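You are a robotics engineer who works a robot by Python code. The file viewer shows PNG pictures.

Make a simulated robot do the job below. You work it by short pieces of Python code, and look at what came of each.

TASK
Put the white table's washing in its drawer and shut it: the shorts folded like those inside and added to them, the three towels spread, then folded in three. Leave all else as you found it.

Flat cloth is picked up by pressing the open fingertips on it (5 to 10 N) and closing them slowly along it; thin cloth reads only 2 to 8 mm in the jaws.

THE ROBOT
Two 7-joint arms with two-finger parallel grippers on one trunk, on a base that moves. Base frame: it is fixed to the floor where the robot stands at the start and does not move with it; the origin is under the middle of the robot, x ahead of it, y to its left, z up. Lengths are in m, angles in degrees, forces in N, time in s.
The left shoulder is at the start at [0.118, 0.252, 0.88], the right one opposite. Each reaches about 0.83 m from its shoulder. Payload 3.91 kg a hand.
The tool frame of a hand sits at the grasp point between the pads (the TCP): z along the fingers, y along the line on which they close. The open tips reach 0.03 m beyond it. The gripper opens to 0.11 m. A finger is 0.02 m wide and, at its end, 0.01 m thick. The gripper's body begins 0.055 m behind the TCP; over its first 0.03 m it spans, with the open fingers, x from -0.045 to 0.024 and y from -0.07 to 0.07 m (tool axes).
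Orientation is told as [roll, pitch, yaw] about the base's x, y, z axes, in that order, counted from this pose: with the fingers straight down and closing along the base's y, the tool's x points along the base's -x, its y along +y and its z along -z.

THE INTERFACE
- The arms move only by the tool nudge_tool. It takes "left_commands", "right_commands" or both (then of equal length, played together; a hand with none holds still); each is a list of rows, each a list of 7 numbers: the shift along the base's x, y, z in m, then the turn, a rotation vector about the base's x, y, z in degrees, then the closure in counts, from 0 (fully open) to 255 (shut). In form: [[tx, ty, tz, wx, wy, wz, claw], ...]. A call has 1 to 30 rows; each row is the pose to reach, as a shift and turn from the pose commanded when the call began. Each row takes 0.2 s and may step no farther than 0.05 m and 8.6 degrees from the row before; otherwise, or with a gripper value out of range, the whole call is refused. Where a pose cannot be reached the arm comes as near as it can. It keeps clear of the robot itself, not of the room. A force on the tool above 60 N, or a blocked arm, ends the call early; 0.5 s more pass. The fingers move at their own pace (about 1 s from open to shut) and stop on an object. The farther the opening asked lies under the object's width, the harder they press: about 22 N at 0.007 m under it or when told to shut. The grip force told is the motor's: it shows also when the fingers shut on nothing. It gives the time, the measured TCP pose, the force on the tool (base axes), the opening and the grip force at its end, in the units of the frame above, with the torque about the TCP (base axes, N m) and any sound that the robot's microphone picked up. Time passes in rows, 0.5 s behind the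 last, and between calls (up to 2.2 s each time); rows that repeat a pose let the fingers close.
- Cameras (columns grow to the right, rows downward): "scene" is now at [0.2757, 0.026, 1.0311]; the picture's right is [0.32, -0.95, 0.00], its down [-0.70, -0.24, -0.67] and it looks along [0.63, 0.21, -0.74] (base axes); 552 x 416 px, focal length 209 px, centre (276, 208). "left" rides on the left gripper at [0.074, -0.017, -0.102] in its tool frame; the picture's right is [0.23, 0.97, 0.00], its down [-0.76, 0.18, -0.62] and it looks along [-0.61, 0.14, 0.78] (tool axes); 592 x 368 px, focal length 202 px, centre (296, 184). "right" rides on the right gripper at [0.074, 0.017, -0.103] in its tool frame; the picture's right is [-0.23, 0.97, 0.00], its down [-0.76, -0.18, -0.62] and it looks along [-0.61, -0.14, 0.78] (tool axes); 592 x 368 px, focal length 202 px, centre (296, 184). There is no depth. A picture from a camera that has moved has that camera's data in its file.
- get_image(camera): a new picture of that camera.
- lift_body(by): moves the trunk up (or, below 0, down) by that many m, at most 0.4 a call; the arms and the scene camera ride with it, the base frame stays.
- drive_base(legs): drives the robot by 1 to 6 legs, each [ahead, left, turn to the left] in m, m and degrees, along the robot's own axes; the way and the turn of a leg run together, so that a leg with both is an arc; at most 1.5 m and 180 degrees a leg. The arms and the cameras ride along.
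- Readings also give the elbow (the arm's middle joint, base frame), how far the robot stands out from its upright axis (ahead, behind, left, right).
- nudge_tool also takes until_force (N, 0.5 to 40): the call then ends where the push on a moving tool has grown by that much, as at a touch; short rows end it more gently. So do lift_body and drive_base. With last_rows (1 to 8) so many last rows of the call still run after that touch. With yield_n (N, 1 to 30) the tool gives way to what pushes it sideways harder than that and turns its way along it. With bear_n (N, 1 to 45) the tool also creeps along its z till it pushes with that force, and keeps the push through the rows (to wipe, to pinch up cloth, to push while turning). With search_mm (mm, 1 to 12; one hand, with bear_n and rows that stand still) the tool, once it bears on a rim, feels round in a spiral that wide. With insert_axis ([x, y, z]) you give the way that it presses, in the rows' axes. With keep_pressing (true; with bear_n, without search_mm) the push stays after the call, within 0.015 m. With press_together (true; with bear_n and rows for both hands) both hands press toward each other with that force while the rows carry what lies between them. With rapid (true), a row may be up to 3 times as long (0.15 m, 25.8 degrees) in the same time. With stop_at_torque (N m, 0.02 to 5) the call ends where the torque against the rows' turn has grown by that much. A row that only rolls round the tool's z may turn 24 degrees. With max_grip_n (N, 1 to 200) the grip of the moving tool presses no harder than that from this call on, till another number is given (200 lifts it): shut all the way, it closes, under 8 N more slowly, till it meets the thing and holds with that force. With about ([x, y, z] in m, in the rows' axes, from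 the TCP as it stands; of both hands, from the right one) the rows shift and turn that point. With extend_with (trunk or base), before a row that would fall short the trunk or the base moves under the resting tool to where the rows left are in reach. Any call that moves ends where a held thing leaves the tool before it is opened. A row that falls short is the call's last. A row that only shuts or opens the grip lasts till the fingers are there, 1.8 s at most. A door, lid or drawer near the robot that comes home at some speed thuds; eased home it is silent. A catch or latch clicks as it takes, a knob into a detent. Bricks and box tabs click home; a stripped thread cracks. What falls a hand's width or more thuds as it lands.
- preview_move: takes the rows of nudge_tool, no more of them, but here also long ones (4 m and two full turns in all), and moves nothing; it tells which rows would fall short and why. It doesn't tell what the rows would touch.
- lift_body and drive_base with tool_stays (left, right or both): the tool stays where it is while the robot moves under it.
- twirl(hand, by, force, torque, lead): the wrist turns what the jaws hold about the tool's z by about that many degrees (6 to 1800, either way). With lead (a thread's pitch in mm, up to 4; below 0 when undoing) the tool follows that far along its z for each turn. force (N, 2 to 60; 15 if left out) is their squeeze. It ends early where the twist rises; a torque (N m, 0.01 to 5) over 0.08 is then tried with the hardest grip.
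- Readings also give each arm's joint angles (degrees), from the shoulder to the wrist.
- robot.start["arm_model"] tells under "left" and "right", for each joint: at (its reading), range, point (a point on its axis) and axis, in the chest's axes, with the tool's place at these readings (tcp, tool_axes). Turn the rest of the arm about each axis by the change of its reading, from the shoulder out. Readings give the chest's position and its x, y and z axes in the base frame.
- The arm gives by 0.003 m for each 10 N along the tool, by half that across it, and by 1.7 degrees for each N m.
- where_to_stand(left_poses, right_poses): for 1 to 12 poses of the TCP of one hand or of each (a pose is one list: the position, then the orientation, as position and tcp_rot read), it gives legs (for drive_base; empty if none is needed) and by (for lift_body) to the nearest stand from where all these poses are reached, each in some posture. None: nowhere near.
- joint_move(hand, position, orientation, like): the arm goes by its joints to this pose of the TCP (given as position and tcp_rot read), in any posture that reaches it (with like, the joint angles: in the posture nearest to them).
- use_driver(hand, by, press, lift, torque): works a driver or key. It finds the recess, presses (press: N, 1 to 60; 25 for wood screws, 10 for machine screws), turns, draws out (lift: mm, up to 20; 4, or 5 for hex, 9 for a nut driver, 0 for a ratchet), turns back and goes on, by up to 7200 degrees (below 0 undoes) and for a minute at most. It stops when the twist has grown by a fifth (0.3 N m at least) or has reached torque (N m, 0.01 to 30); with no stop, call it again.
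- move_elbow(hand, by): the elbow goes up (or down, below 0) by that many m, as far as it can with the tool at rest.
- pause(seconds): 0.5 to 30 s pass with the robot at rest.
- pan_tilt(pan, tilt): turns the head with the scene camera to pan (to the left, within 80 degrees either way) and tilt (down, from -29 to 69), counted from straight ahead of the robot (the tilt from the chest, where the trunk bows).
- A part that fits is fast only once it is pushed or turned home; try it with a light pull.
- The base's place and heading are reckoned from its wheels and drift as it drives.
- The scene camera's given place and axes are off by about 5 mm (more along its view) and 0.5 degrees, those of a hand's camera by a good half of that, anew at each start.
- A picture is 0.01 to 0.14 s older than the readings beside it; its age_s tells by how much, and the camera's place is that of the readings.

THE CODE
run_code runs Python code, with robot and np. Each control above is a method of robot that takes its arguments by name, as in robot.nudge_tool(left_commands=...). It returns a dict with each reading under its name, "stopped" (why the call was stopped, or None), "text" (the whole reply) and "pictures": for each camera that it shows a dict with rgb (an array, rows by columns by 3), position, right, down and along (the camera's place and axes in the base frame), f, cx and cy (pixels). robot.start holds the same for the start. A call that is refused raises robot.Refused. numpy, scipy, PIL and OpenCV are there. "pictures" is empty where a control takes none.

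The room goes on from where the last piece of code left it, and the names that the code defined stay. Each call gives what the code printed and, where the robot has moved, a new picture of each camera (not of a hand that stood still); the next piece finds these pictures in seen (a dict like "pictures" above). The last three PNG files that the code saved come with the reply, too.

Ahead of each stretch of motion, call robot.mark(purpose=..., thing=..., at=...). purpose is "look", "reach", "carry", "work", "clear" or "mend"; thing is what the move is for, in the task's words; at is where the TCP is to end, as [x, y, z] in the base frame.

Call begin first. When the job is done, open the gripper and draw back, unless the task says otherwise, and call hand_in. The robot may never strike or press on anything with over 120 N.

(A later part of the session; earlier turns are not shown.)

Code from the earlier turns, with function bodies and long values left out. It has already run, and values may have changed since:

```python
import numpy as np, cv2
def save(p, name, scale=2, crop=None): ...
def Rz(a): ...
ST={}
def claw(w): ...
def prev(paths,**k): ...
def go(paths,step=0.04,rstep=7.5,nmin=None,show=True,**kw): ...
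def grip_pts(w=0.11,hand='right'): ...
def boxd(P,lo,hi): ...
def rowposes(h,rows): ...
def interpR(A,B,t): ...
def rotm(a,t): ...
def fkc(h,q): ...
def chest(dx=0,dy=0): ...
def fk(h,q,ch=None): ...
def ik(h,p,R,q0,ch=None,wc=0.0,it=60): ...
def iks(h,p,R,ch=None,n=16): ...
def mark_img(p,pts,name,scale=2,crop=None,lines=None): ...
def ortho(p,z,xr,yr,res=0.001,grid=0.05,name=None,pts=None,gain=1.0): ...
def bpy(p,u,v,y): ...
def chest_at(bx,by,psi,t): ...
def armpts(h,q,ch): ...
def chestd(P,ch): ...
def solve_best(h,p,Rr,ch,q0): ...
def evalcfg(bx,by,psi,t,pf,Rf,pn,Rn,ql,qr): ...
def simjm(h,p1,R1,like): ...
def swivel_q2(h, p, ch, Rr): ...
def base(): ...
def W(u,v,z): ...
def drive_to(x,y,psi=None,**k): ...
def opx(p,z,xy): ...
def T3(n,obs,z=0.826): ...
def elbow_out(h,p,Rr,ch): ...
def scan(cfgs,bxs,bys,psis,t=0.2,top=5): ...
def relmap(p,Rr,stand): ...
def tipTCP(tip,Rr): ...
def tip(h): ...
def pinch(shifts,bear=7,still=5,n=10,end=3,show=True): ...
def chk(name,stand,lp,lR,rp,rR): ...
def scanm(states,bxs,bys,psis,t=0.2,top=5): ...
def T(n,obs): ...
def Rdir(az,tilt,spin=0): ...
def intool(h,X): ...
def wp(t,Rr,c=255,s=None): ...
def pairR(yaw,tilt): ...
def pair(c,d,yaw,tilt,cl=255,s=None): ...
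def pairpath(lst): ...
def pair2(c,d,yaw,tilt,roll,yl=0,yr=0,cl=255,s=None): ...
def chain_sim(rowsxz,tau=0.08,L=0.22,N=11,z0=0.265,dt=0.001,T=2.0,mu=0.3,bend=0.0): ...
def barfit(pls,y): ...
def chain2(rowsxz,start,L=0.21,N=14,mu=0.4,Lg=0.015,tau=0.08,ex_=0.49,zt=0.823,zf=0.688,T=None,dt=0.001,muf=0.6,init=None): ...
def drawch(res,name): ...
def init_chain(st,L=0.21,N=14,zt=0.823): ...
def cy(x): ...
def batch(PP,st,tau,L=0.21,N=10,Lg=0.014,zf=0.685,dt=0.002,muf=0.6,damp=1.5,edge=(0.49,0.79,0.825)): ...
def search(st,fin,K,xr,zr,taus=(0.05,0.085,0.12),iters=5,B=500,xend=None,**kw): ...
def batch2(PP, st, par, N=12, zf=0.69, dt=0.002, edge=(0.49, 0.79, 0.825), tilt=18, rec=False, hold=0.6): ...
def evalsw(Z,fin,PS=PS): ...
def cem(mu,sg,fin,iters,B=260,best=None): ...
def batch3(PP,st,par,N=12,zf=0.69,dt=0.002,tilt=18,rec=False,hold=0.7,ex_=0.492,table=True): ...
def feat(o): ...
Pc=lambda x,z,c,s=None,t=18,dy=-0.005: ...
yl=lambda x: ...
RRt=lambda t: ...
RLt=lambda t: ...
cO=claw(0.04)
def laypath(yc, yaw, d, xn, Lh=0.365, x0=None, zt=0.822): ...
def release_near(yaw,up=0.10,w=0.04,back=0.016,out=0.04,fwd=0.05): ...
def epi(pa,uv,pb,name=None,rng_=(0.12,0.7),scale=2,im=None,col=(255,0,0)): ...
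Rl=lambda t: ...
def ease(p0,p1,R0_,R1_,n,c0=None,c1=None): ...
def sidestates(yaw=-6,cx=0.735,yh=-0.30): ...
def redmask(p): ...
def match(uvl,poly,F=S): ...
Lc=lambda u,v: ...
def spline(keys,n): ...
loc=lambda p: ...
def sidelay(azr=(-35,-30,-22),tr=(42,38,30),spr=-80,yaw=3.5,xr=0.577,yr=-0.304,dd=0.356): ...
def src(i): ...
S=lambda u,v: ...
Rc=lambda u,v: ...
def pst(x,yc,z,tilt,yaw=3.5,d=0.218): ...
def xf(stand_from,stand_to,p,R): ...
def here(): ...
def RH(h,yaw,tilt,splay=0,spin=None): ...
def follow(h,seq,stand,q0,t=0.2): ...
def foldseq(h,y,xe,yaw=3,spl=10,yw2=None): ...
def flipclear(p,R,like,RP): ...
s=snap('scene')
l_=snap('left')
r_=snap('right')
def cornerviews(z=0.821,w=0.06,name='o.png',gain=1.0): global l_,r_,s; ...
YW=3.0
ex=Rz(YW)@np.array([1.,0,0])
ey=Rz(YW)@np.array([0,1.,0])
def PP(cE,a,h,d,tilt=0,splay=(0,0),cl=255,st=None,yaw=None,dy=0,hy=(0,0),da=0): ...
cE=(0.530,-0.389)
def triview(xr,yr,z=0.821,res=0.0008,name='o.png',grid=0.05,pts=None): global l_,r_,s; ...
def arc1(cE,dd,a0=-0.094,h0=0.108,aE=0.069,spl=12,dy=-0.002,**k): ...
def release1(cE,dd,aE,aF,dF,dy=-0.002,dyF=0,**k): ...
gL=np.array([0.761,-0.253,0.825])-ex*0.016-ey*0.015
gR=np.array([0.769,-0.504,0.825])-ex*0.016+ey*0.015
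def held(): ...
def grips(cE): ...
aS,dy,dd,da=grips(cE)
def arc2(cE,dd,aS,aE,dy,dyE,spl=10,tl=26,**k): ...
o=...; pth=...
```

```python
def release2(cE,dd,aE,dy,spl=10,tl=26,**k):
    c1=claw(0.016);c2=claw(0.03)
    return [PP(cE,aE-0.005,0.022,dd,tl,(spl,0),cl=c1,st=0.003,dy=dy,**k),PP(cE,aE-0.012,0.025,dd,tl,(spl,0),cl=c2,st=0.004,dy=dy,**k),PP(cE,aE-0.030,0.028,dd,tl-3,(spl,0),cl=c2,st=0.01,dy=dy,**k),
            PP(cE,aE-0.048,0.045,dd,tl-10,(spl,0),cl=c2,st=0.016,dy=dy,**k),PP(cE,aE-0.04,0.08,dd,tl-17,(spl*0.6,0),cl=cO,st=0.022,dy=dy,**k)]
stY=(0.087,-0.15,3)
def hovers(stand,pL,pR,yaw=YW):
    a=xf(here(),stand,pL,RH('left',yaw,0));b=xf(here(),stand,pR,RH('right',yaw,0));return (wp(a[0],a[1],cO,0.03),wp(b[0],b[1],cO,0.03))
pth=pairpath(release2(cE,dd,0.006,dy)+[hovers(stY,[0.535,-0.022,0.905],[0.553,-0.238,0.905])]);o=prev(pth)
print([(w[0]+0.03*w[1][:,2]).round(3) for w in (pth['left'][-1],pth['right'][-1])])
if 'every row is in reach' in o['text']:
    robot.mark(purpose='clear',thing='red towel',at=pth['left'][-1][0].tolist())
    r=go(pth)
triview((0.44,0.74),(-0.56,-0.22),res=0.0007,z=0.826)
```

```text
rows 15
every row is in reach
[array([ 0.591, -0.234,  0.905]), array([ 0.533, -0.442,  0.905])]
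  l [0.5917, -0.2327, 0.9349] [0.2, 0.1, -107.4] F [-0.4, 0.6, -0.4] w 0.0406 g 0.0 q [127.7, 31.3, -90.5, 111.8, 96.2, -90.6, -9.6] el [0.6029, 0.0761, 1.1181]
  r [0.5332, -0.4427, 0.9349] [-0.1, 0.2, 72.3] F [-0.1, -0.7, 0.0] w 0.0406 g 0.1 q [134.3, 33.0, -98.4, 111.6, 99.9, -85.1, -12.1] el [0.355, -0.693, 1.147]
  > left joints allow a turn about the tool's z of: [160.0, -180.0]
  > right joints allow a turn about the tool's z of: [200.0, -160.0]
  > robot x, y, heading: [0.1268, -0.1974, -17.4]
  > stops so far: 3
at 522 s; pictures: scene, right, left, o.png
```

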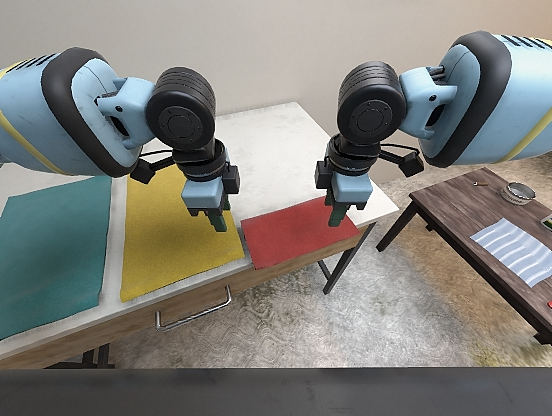

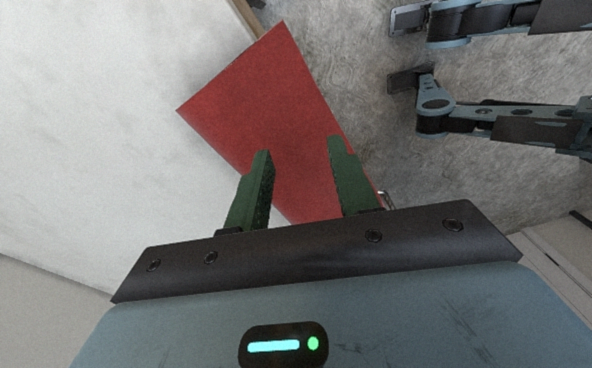

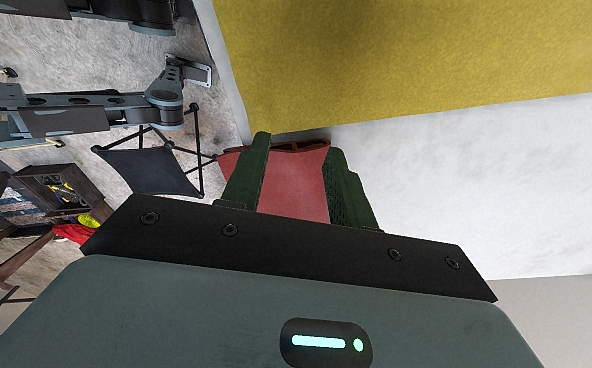

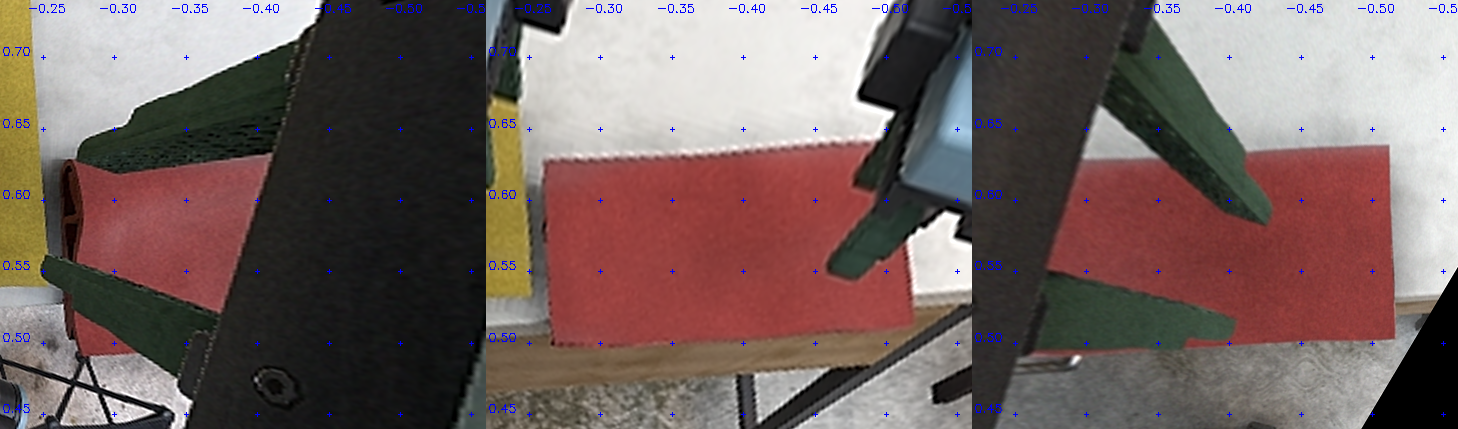

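```python
robot.mark(purpose='reach',thing='yellow towel, near corners',at=[0.535,-0.022,0.935])
r=drive_to(*stY)
triview((0.46,0.98),(-0.30,0.06),res=0.0008,name='a.png');cornerviews()
```

```text
l [0.5357, -0.0206, 0.9347] [0.3, 0.3, -86.7] F [-0.6, 0.1, -0.1] w 0.0406 g 0.0 q [127.8, 31.0, -90.6, 111.8, 96.2, -90.7, -9.4] el [0.438, 0.2718, 1.1181]
  r [0.5541, -0.2368, 0.9347] [-0.3, 0.2, 93.1] F [0.3, -0.4, 0.0] w 0.0406 g 0.1 q [134.3, 33.1, -98.4, 111.9, 99.7, -85.0, -12.1] el [0.4761, -0.5339, 1.147]
  > robot x, y, heading: [0.0871, -0.1472, 3.4]
  > stops so far: 3
left [ 0.5358 -0.0204  0.9047] top-left [0.6  0.04] res 0.00021428571428571427
right [ 0.5543 -0.2369  0.9047] top-left [ 0.61 -0.18] res 0.00021428571428571427
at 524 s; pictures: scene, right, left, a.png, o.png
```

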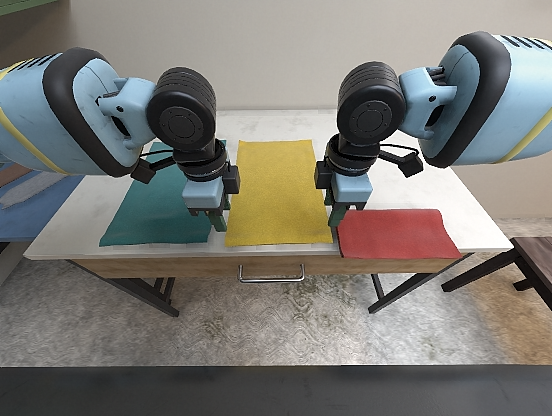

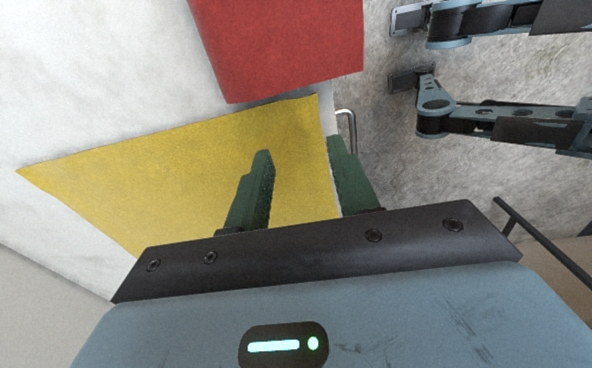

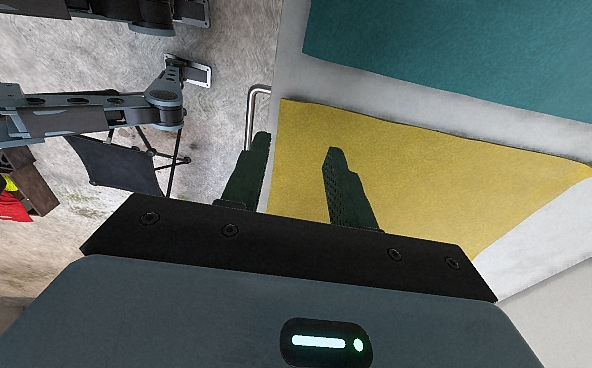

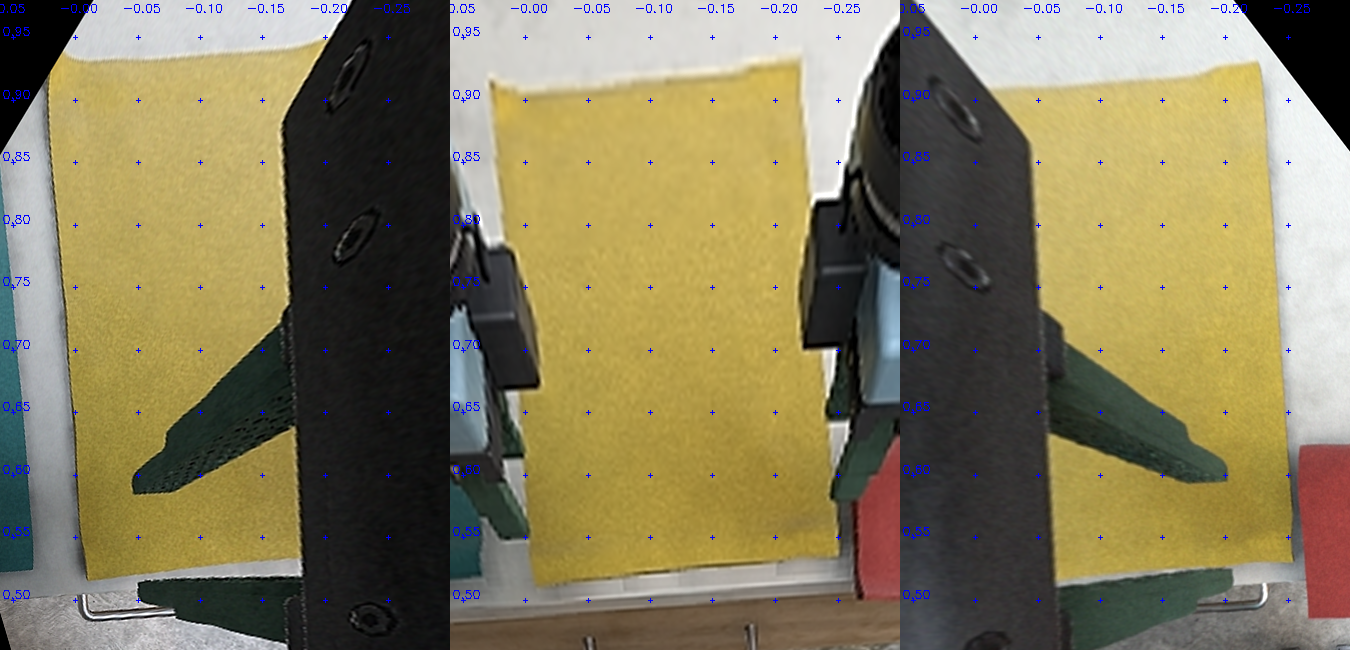

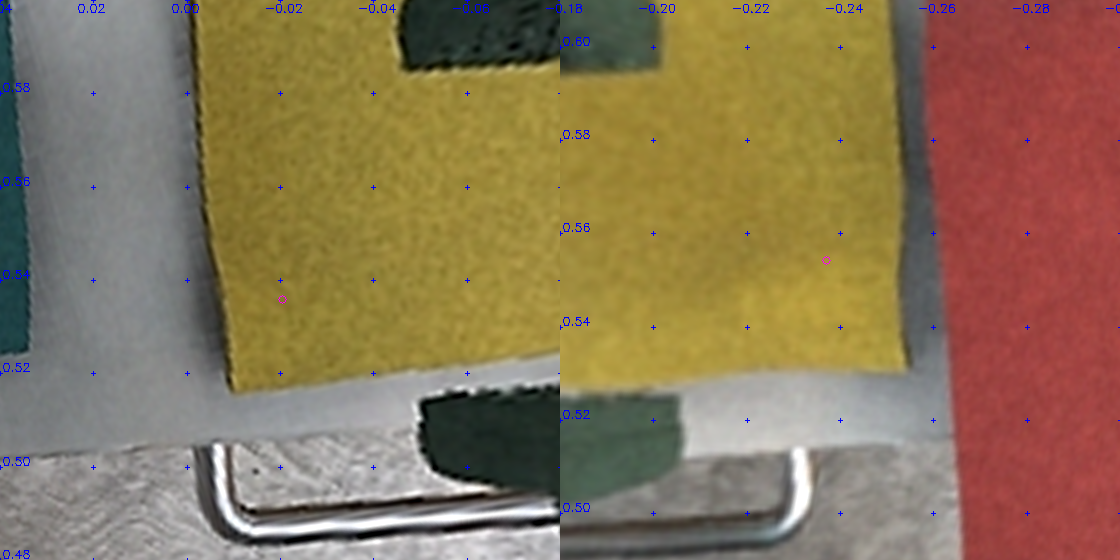

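```python
def pinch_corners(cL,cR,side,thing,yaw=YW,shift=0.0):
    """side +1: near corners (cloth lies ahead), -1: far corners"""
    e=Rz(yaw)@np.array([1.,0,0]);n=Rz(yaw)@np.array([0,1.,0])
    gL=np.array([*cL,0.825])+side*e*0.016-n*0.015;gR=np.array([*cR,0.825])+side*e*0.016+n*0.015
    robot.mark(purpose='reach',thing=thing,at=(gL+[0,0,0.03]).tolist())
    P={'left':[],'right':[]}
    for h,g in(('left',gL),('right',gR)):
        if tip(h)[2]>0.88: P[h].append(wp(g+[0,0,0.03],RH(h,yaw,0),cO,0.028))
        P[h].append(wp(g,RH(h,yaw,0),cO,0.016))
    go(P,show=False)
    return pinch({'left':side*shift*e,'right':side*shift*e},bear=6,still=4,n=9,end=2)
cE=(0.5105,-0.1315)
r=pinch_corners((0.516,-0.009),(0.531,-0.254),1,'yellow towel, near corners',yaw=3.5)
aS,dy,dd,da=grips(cE);print(aS,dy,dd,da)
def drag1(cE,dd,aS,dy0,dy1,a0=-0.090,h0=0.104,spl=(6,6)):
    return pairpath([PP(cE,aS-0.004,0.025,dd,0,st=0.012,dy=dy0),PP(cE,-0.015,0.068,dd,3,(spl[0]/2,spl[1]/2),st=0.02,dy=(dy0+dy1)/2),PP(cE,a0+0.02,h0-0.008,dd,3,spl,st=0.02,dy=dy1),PP(cE,a0,h0,dd,2,spl,st=0.012,dy=dy1)])
if held():
    pth=drag1(cE,dd,aS,dy,dy+0.006,spl=(0,0));o=prev(pth)
    if 'every row is in reach' in o['text']:
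        robot.mark(purpose='work',thing='yellow towel, first fold',at=pth['left'][-1][0].tolist())
        r=go(pth)
triview((0.42,0.82),(-0.30,0.04),res=0.0007)
```

```text
l [0.5332, -0.0229, 0.8531] [0.2, -0.3, -86.6] F [0.6, 0.8, 6.6] w 0.0047 g 21.5 q [119.9, 30.8, -96.0, 112.0, 86.6, -84.0, -8.6] el [0.44, 0.271, 1.075]
  r [0.5465, -0.2376, 0.8511] [-0.2, -0.4, 93.6] F [2.1, 0.3, 5.6] w 0.0047 g 21.3 q [126.2, 33.1, -103.8, 113.5, 89.7, -77.9, -10.2] el [0.4821, -0.534, 1.103]
  > left joints allow a turn about the tool's z of: [160.0, -180.0]
  > right joints allow a turn about the tool's z of: [180.0, -160.0]
  > robot x, y, heading: [0.087, -0.1472, 3.4]
  > stops so far: 3
0.02947936389989319 -0.00026068410019992866 0.21473496462426186 -0.002041950040707198
rows 13
every row is in reach
  l [0.4129, -0.0228, 0.9507] [1.8, 0.1, -86.8] F [-0.7, -0.2, -0.3] w 0.0047 g 21.6 q [130.8, 33.5, -86.9, 136.1, 100.1, -90.4, 12.5] el [0.4269, 0.2841, 1.135]
  r [0.4245, -0.2386, 0.9505] [-1.8, 0.6, 93.0] F [0.7, -0.2, -0.5] w 0.0047 g 22.4 q [138.1, 34.3, -94.1, 136.7, 102.3, -84.6, 11.9] el [0.468, -0.54, 1.167]
  > left joints allow a turn about the tool's z of: [180.0, -160.0]
  > right joints allow a turn about the tool's z of: [170.0, -180.0]
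  > robot x, y, heading: [0.087, -0.1472, 3.4]
  > stops so far: 3
at 533 s; pictures: scene, right, left, o.png
```

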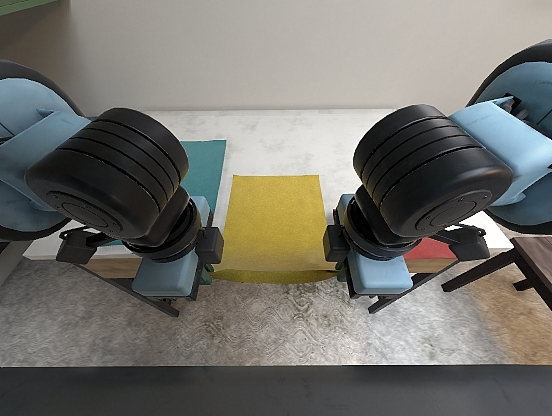

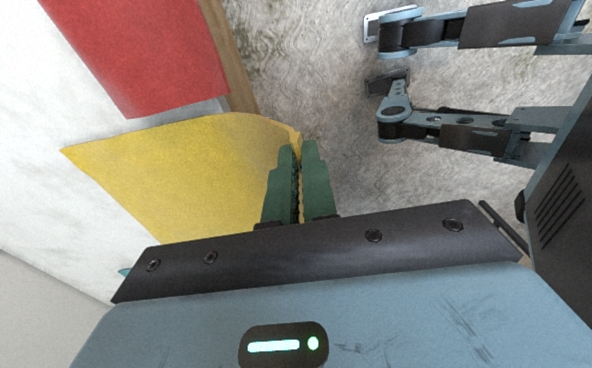

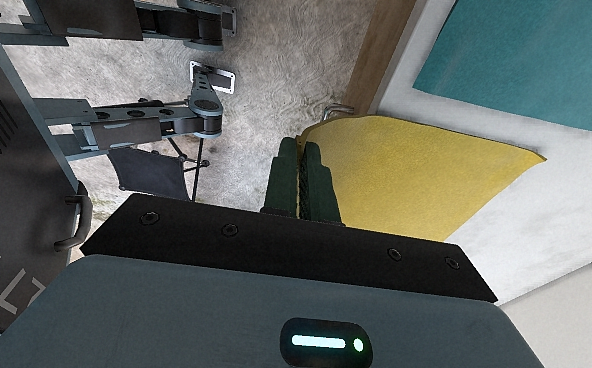

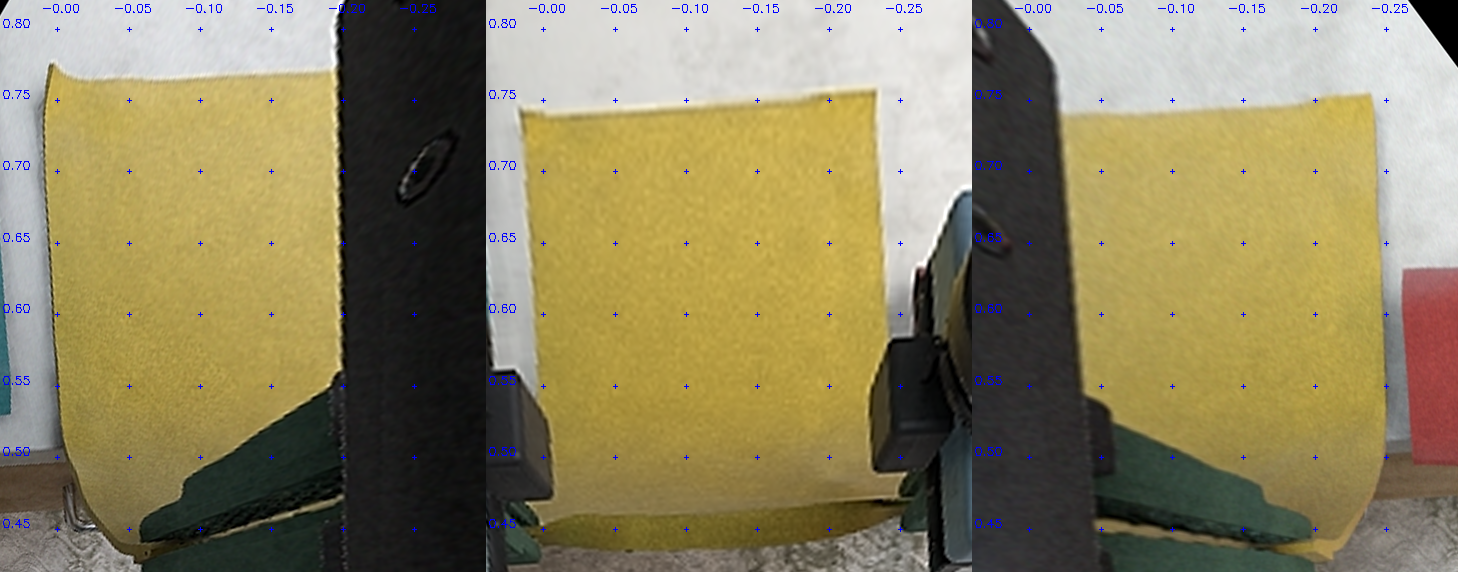

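```python
def arc1b(cE,dd,aE,dy):
    return pairpath([PP(cE,aE-0.114,0.117,dd,-8,st=0.018,dy=dy),PP(cE,aE-0.067,0.104,dd,-17,st=0.018,dy=dy),
                     PP(cE,aE-0.029,0.072,dd,-25,st=0.018,dy=dy),PP(cE,aE-0.007,0.036,dd,-30,st=0.015,dy=dy),PP(cE,aE,0.015,dd,-30,st=0.011,dy=dy)])
pth=arc1b(cE,dd,0.064,0.006);o=prev(pth)
if 'every row is in reach' in o['text']:
    r=go(pth)
    triview((0.44,0.80),(-0.30,0.04),res=0.0007,z=0.823,name='b.png')
    if not r['stopped'] and held():
        pth=release1(cE,dd,0.064,0.221,0.218,dy=0.006,dyF=0.007);o=prev(pth)
        if 'every row is in reach' in o['text']:
            robot.mark(purpose='reach',thing='yellow towel, far corners',at=pth['left'][-1][0].tolist())
            r=go(pth)
            triview((0.44,0.80),(-0.30,0.04),res=0.0007,z=0.823,name='a.png');cornerviews()
```

```text
rows 15
every row is in reach
  l [0.5836, -0.0148, 0.8616] [-29.9, 0.0, -87.2] F [-0.5, 0.0, -0.2] w 0.0043 g 21.6 q [116.2, 19.7, -92.4, 74.6, 111.3, -102.3, -33.9] el [0.465, 0.2111, 1.055]
  r [0.5945, -0.228, 0.8612] [30.1, -0.2, 92.8] F [0.3, -0.4, 0.1] w 0.0047 g 21.9 q [120.1, 20.9, -98.9, 75.9, 116.3, -98.1, -34.6] el [0.5051, -0.467, 1.073]
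  > left joints allow a turn about the tool's z of: [140.0, -230.0]
  > right joints allow a turn about the tool's z of: [230.0, -140.0]
  > robot x, y, heading: [0.087, -0.1472, 3.4]
  > stops so far: 3
rows 13
every row is in reach
  l [0.7254, -0.0036, 0.8996] [-0.2, 0.2, -86.9] F [-0.9, -0.1, -0.1] w 0.0406 g 0.0 q [122.4, 13.4, -92.1, 58.1, 92.2, -89.6, -45.7] el [0.4752, 0.176, 1.0921]
  r [0.7364, -0.2214, 0.9007] [0.2, 0.0, 92.9] F [0.4, -0.2, 0.0] w 0.0406 g 0.0 q [125.6, 14.6, -98.3, 59.9, 97.7, -86.3, -44.7] el [0.5099, -0.43, 1.1069]
  > left joints allow a turn about the tool's z of: [120.0, -220.0]
  > right joints allow a turn about the tool's z of: [220.0, -120.0]
  > robot x, y, heading: [0.087, -0.1472, 3.4]
  > stops so far: 3
left [ 0.7253 -0.0035  0.8696] top-left [0.79 0.06] res 0.00021428571428571427
right [ 0.7363 -0.2214  0.8707] top-left [ 0.8  -0.16] res 0.00021428571428571427
at 540 s; pictures: scene, right, left, b.png, a.png, o.png
```

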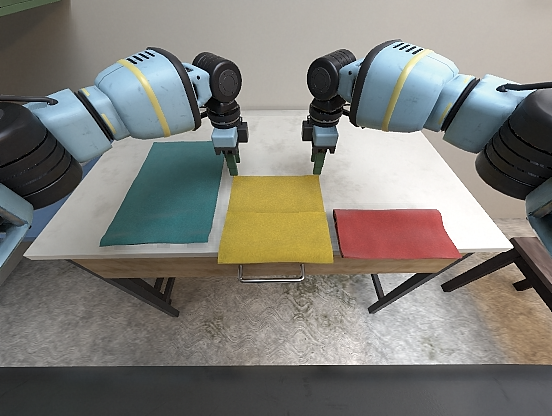

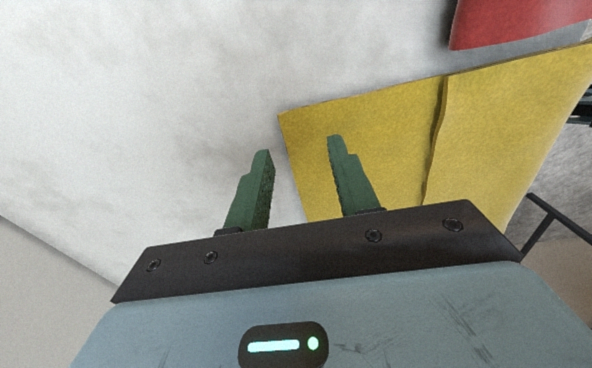

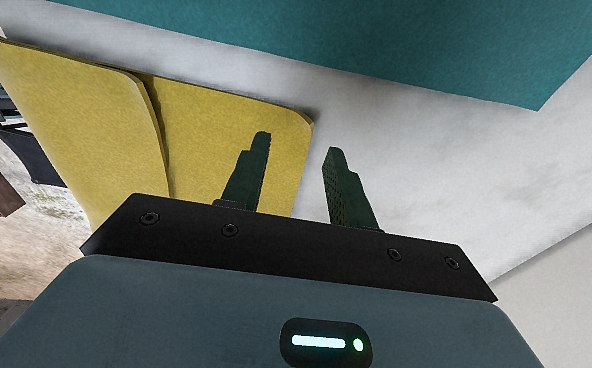

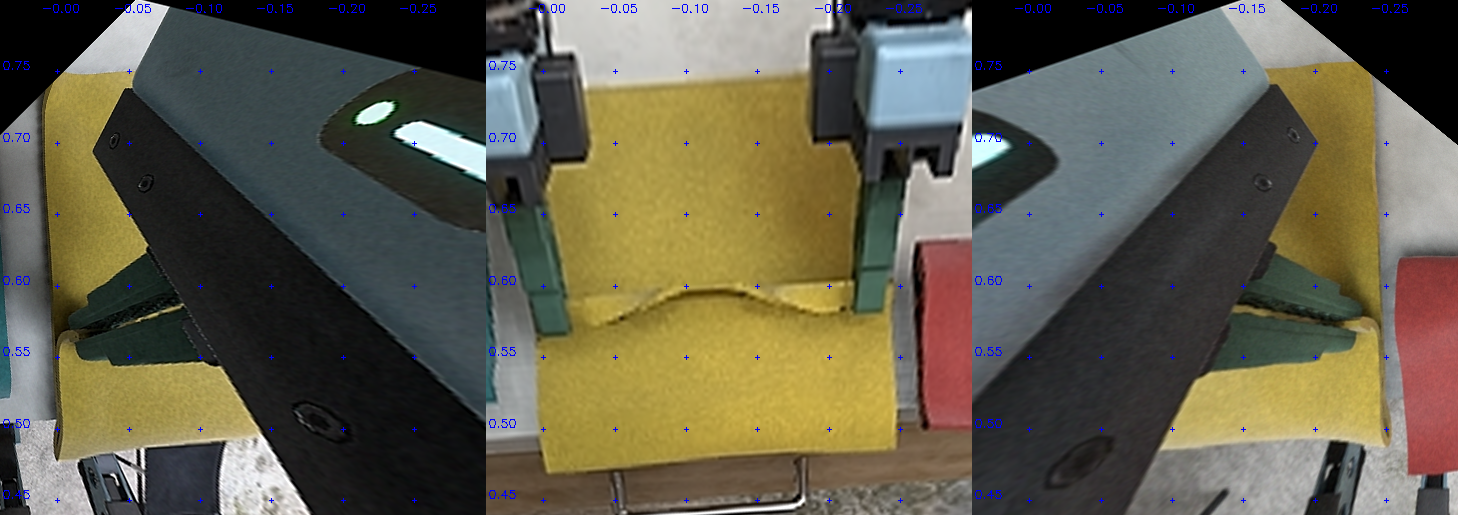

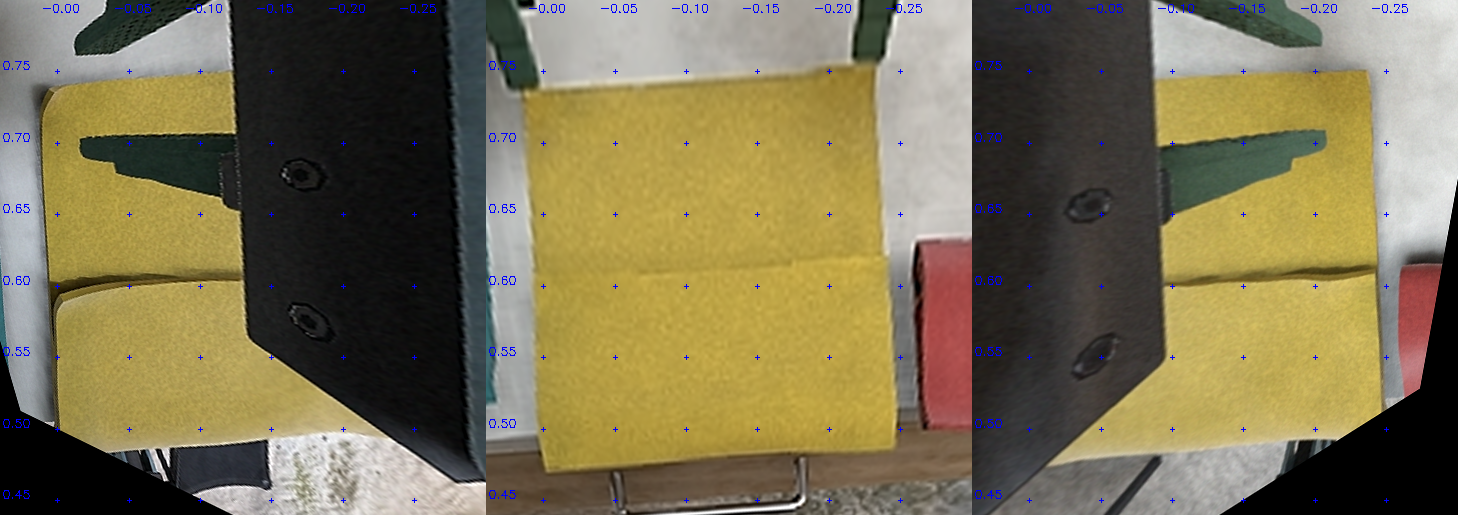

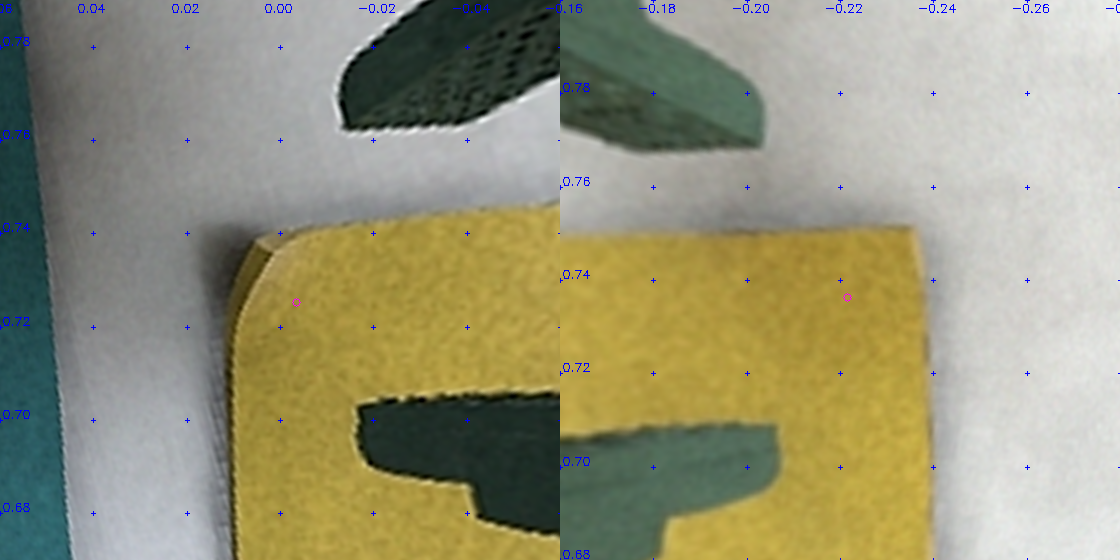

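```python
r=pinch_corners((0.741,0.012),(0.751,-0.237),-1,'yellow towel, far corners',shift=0.016)
aS,dy,dd,da=grips(cE);print(aS,dy,dd,da)
if held():
    pth=arc2(cE,dd,aS,0.008,dy,dy-0.001,spl=0,tl=24);o=prev(pth)
    if 'every row is in reach' in o['text']:
        robot.mark(purpose='work',thing='yellow towel, second fold',at=pth['left'][-1][0].tolist())
        r=go(pth)
triview((0.42,0.70),(-0.30,0.04),res=0.0007,z=0.826)
save(l_,'l.png',6,(240,95,420,185));save(r_,'r.png',6,(185,95,365,185))
```

```text
l [0.7102, -0.0056, 0.8553] [0.6, -0.5, -86.9] F [0.8, -1.3, 6.5] w 0.007 g 11.6 q [119.2, 16.3, -94.1, 64.9, 90.3, -84.3, -41.7] el [0.4709, 0.1921, 1.071]
  r [0.7186, -0.2237, 0.8505] [-0.4, 0.2, 93.1] F [2.1, -0.2, 5.4] w 0.0043 g 22.1 q [122.6, 17.2, -101.3, 66.9, 95.4, -80.6, -40.6] el [0.509, -0.4459, 1.087]
  > left joints allow a turn about the tool's z of: [130.0, -210.0]
  > right joints allow a turn about the tool's z of: [210.0, -130.0]
  > robot x, y, heading: [0.087, -0.1472, 3.4]
  > stops so far: 3
0.20476453809691636 0.005972814030674174 0.2180838418449519 0.003130973649216171
rows 22
every row is in reach
  l [0.4997, -0.0175, 0.864] [23.4, 0.3, -86.8] F [-0.1, -0.1, 2.1] w 0.0043 g 6.3 q [122.7, 33.0, -101.2, 133.5, 61.0, -86.7, 12.8] el [0.4329, 0.282, 1.0871]
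  r [0.5112, -0.2362, 0.8641] [-23.9, -0.3, 92.9] F [0.6, -0.4, 0.5] w 0.0047 g 22.1 q [129.2, 33.3, -108.0, 134.9, 61.7, -81.2, 16.5] el [0.48, -0.5361, 1.1171]
  > left joints allow a turn about the tool's z of: [210.0, -180.0]
  > right joints allow a turn about the tool's z of: [180.0, -210.0]
  > robot x, y, heading: [0.087, -0.1472, 3.4]
  > stops so far: 3
at 549 s; pictures: scene, right, left, o.png, l.png, r.png
```

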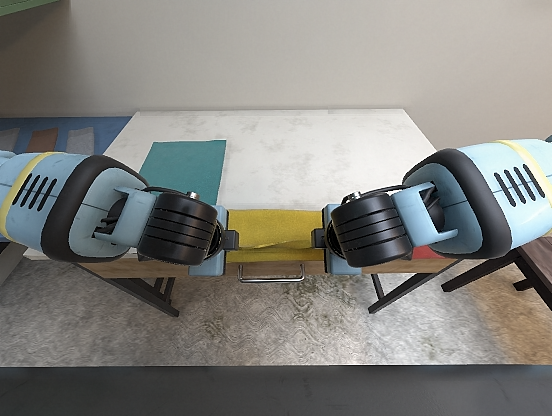

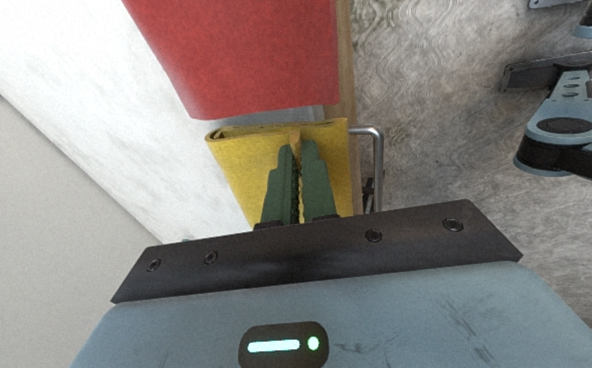

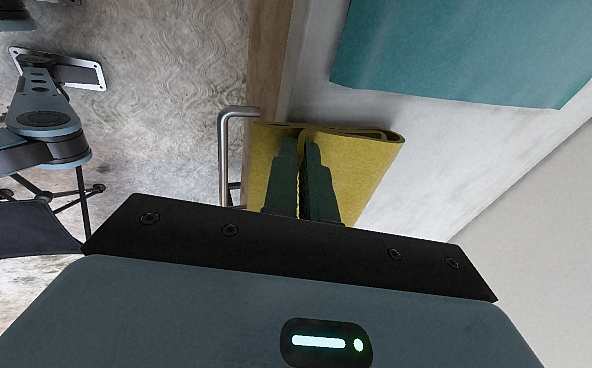

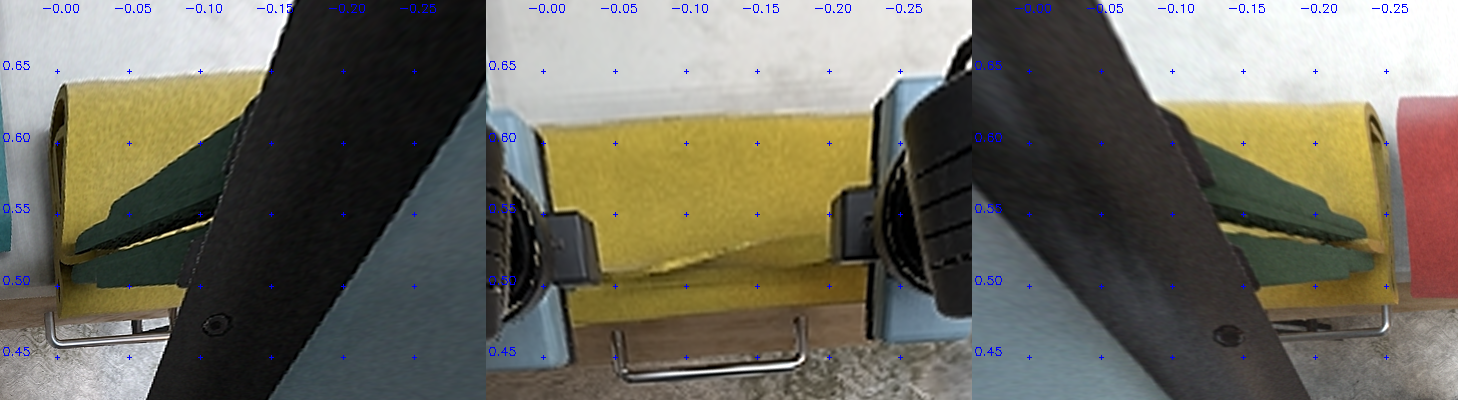

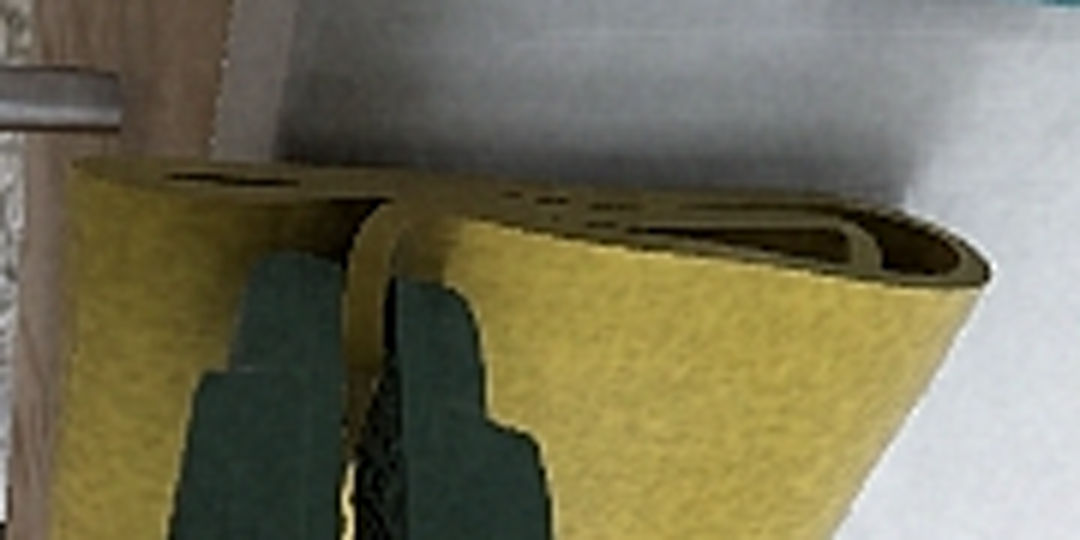

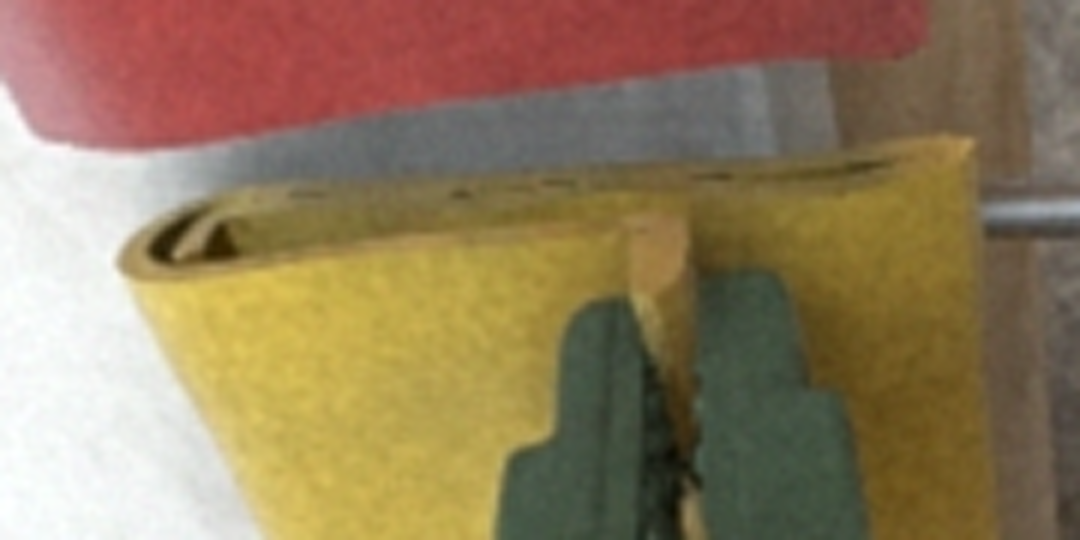

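```python
stT=(0.068,0.135,3)
pth=pairpath(release2(cE,dd,0.008,dy-0.001,spl=0,tl=24)[:-1]+[hovers(stT,[0.522,0.258,0.905],[0.54,0.046,0.905])]);o=prev(pth)
if 'every row is in reach' in o['text']:
    robot.mark(purpose='clear',thing='yellow towel',at=pth['left'][-1][0].tolist())
    r=go(pth)
    triview((0.42,0.70),(-0.30,0.04),res=0.0007,z=0.826,name='b.png')
    robot.mark(purpose='reach',thing='teal towel, near corners',at=[0.522,0.258,0.935])
    r=drive_to(*stT)
    triview((0.46,0.96),(-0.02,0.34),res=0.0008,name='a.png');cornerviews()
```

```text
rows 13
every row is in reach
  l [0.5406, -0.02, 0.9334] [0.1, -0.1, -86.9] F [-0.5, 0.2, -0.2] w 0.0406 g 0.1 q [127.4, 30.9, -90.3, 110.6, 96.2, -90.8, -10.7] el [0.4379, 0.2709, 1.116]
  r [0.5595, -0.2326, 0.9353] [0.2, -0.1, 93.6] F [0.3, -0.4, -0.2] w 0.0402 g 0.1 q [133.4, 32.4, -97.3, 110.1, 99.9, -85.8, -13.4] el [0.4789, -0.5301, 1.1418]
  > left joints allow a turn about the tool's z of: [160.0, -180.0]
  > right joints allow a turn about the tool's z of: [190.0, -160.0]
  > robot x, y, heading: [0.087, -0.1472, 3.4]
  > stops so far: 3
  l [0.5225, 0.2595, 0.9334] [0.1, -0.1, -87.1] F [-0.8, 0.4, -0.1] w 0.0406 g 0.1 q [127.4, 30.9, -90.3, 110.6, 96.1, -90.8, -10.7] el [0.4211, 0.551, 1.116]
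  r [0.5411, 0.0468, 0.9349] [0.2, -0.1, 93.4] F [0.4, -0.2, -0.1] w 0.0402 g 0.1 q [133.3, 32.4, -97.3, 110.1, 99.8, -85.8, -13.5] el [0.459, -0.2509, 1.1419]
  > robot x, y, heading: [0.0741, 0.1339, 3.3]
  > stops so far: 3
left [0.5226 0.2595 0.9034] top-left [0.58 0.32] res 0.00021428571428571427
right [0.541  0.0468 0.9049] top-left [0.6  0.11] res 0.00021428571428571427
at 556 s; pictures: scene, right, left, b.png, a.png, o.png
```

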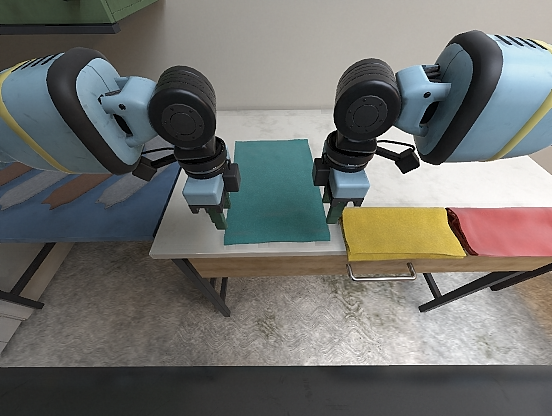

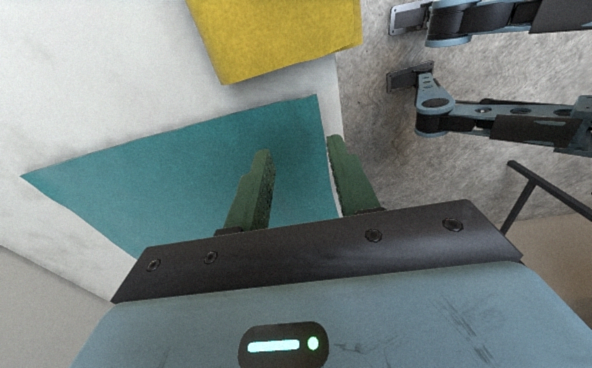

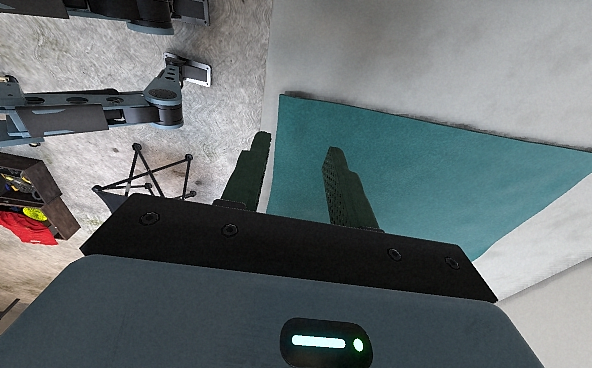

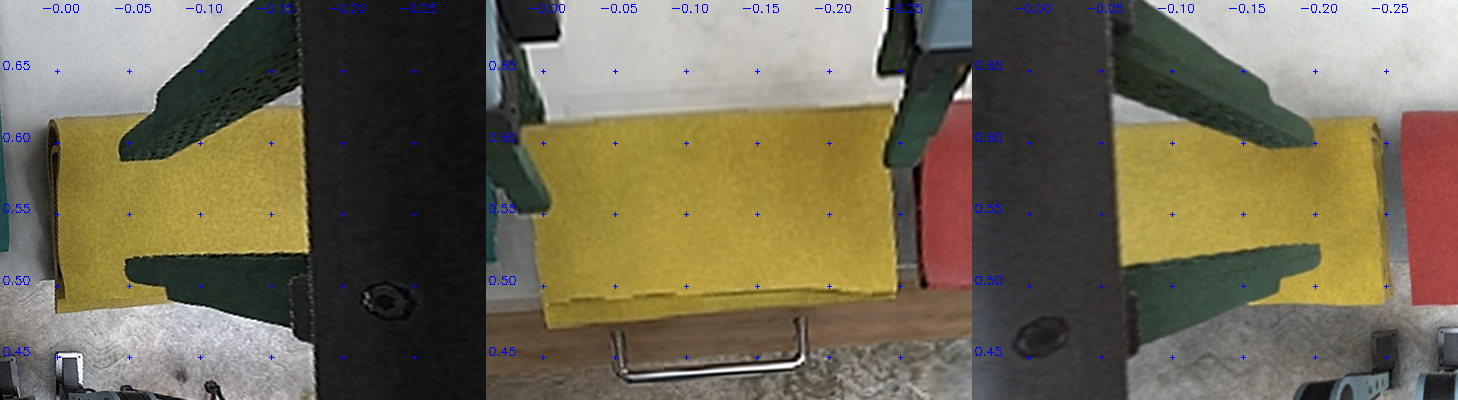

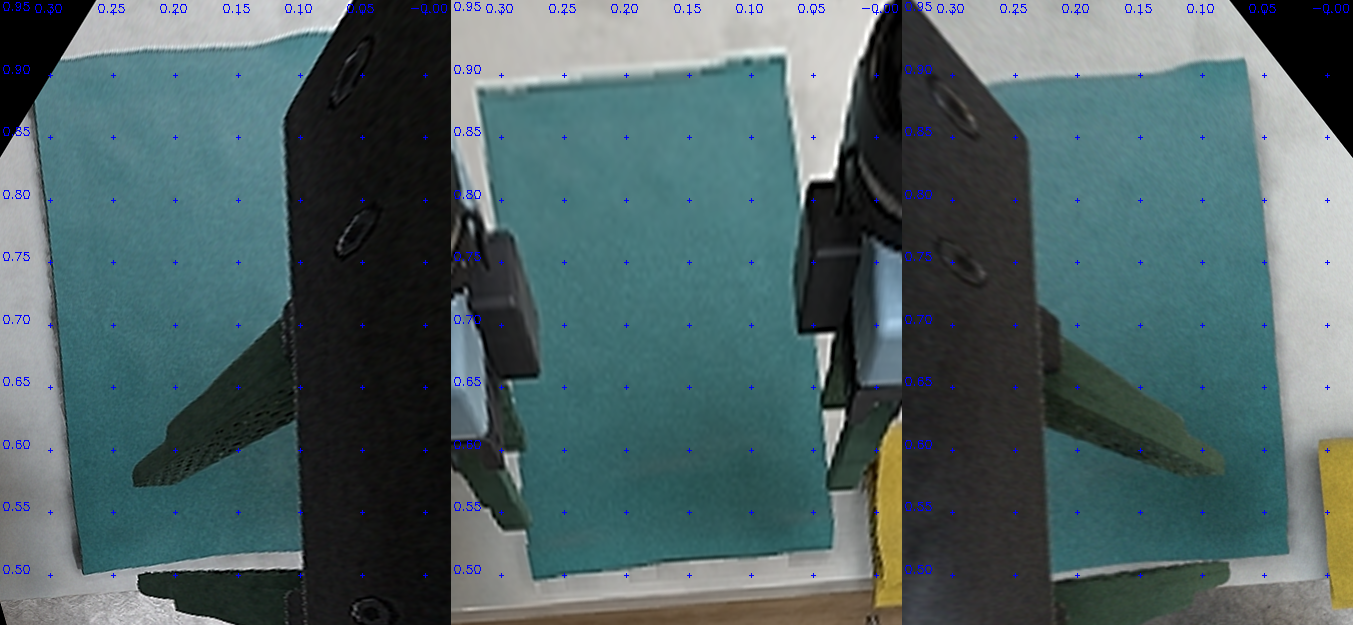

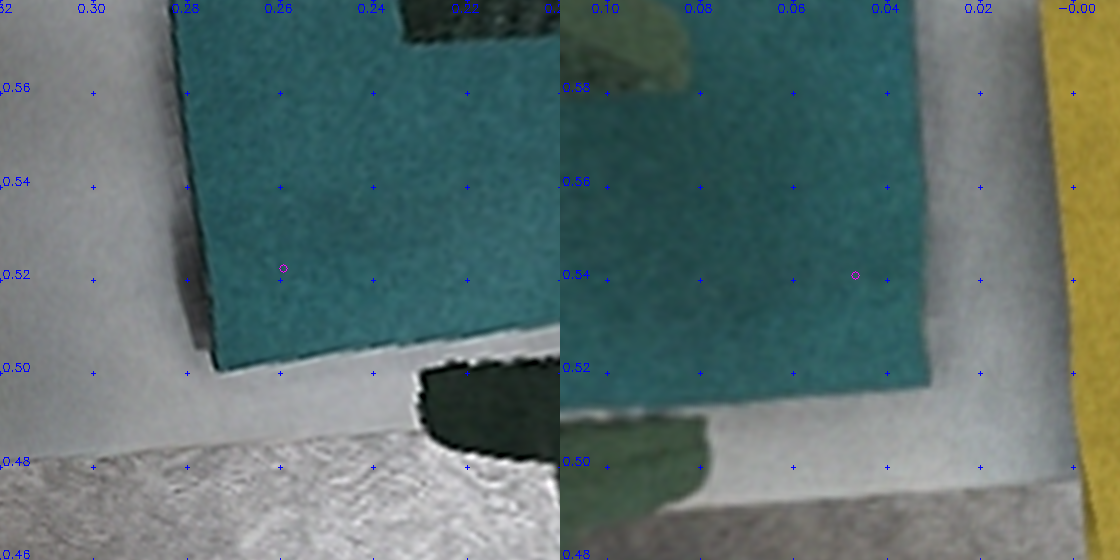

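```python
cE=(0.4905,0.1515)
r=pinch_corners((0.501,0.274),(0.518,0.031),1,'teal towel, near corners',yaw=4.5)
aS,dy,dd,da=grips(cE);print(aS,dy,dd,da)
if held():
    pth=drag1(cE,dd,aS,dy,dy+0.008,spl=(0,0),a0=-0.091,h0=0.106);o=prev(pth)
    if 'every row is in reach' in o['text']:
        robot.mark(purpose='work',thing='teal towel, first fold',at=pth['left'][-1][0].tolist())
        r=go(pth)
triview((0.40,0.80),(-0.01,0.33),res=0.0007)
```

```text
l [0.5189, 0.2591, 0.853] [0.2, -0.2, -85.5] F [1.0, 0.6, 5.8] w 0.0047 g 22.2 q [119.8, 31.1, -95.6, 111.5, 86.6, -84.5, -8.2] el [0.4222, 0.551, 1.0731]
  r [0.5336, 0.0468, 0.8506] [-0.1, -0.2, 94.4] F [2.1, -1.2, 6.6] w 0.0047 g 21.9 q [125.6, 32.0, -102.8, 111.9, 89.7, -78.7, -11.6] el [0.4661, -0.2492, 1.1]
  > left joints allow a turn about the tool's z of: [160.0, -180.0]
  > right joints allow a turn about the tool's z of: [180.0, -160.0]
  > robot x, y, heading: [0.0741, 0.1336, 3.3]
  > stops so far: 3
0.03585549829274824 -0.00042098480704391646 0.21257047961493977 -0.0035112914698869884
rows 13
every row is in reach
  l [0.3915, 0.261, 0.9545] [1.6, 0.3, -86.9] F [-0.6, -0.1, -0.4] w 0.0047 g 21.9 q [130.7, 34.4, -85.7, 136.8, 101.1, -91.4, 12.5] el [0.408, 0.568, 1.134]
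  r [0.4033, 0.0477, 0.9532] [-1.7, 0.2, 93.1] F [0.5, -0.3, -0.3] w 0.0047 g 22.1 q [138.4, 33.0, -93.3, 136.3, 102.9, -84.4, 12.5] el [0.451, -0.2551, 1.169]
  > left joints allow a turn about the tool's z of: [180.0, -160.0]
  > right joints allow a turn about the tool's z of: [170.0, -180.0]
  > robot x, y, heading: [0.0741, 0.1336, 3.3]
  > stops so far: 3
at 565 s; pictures: scene, right, left, o.png
```

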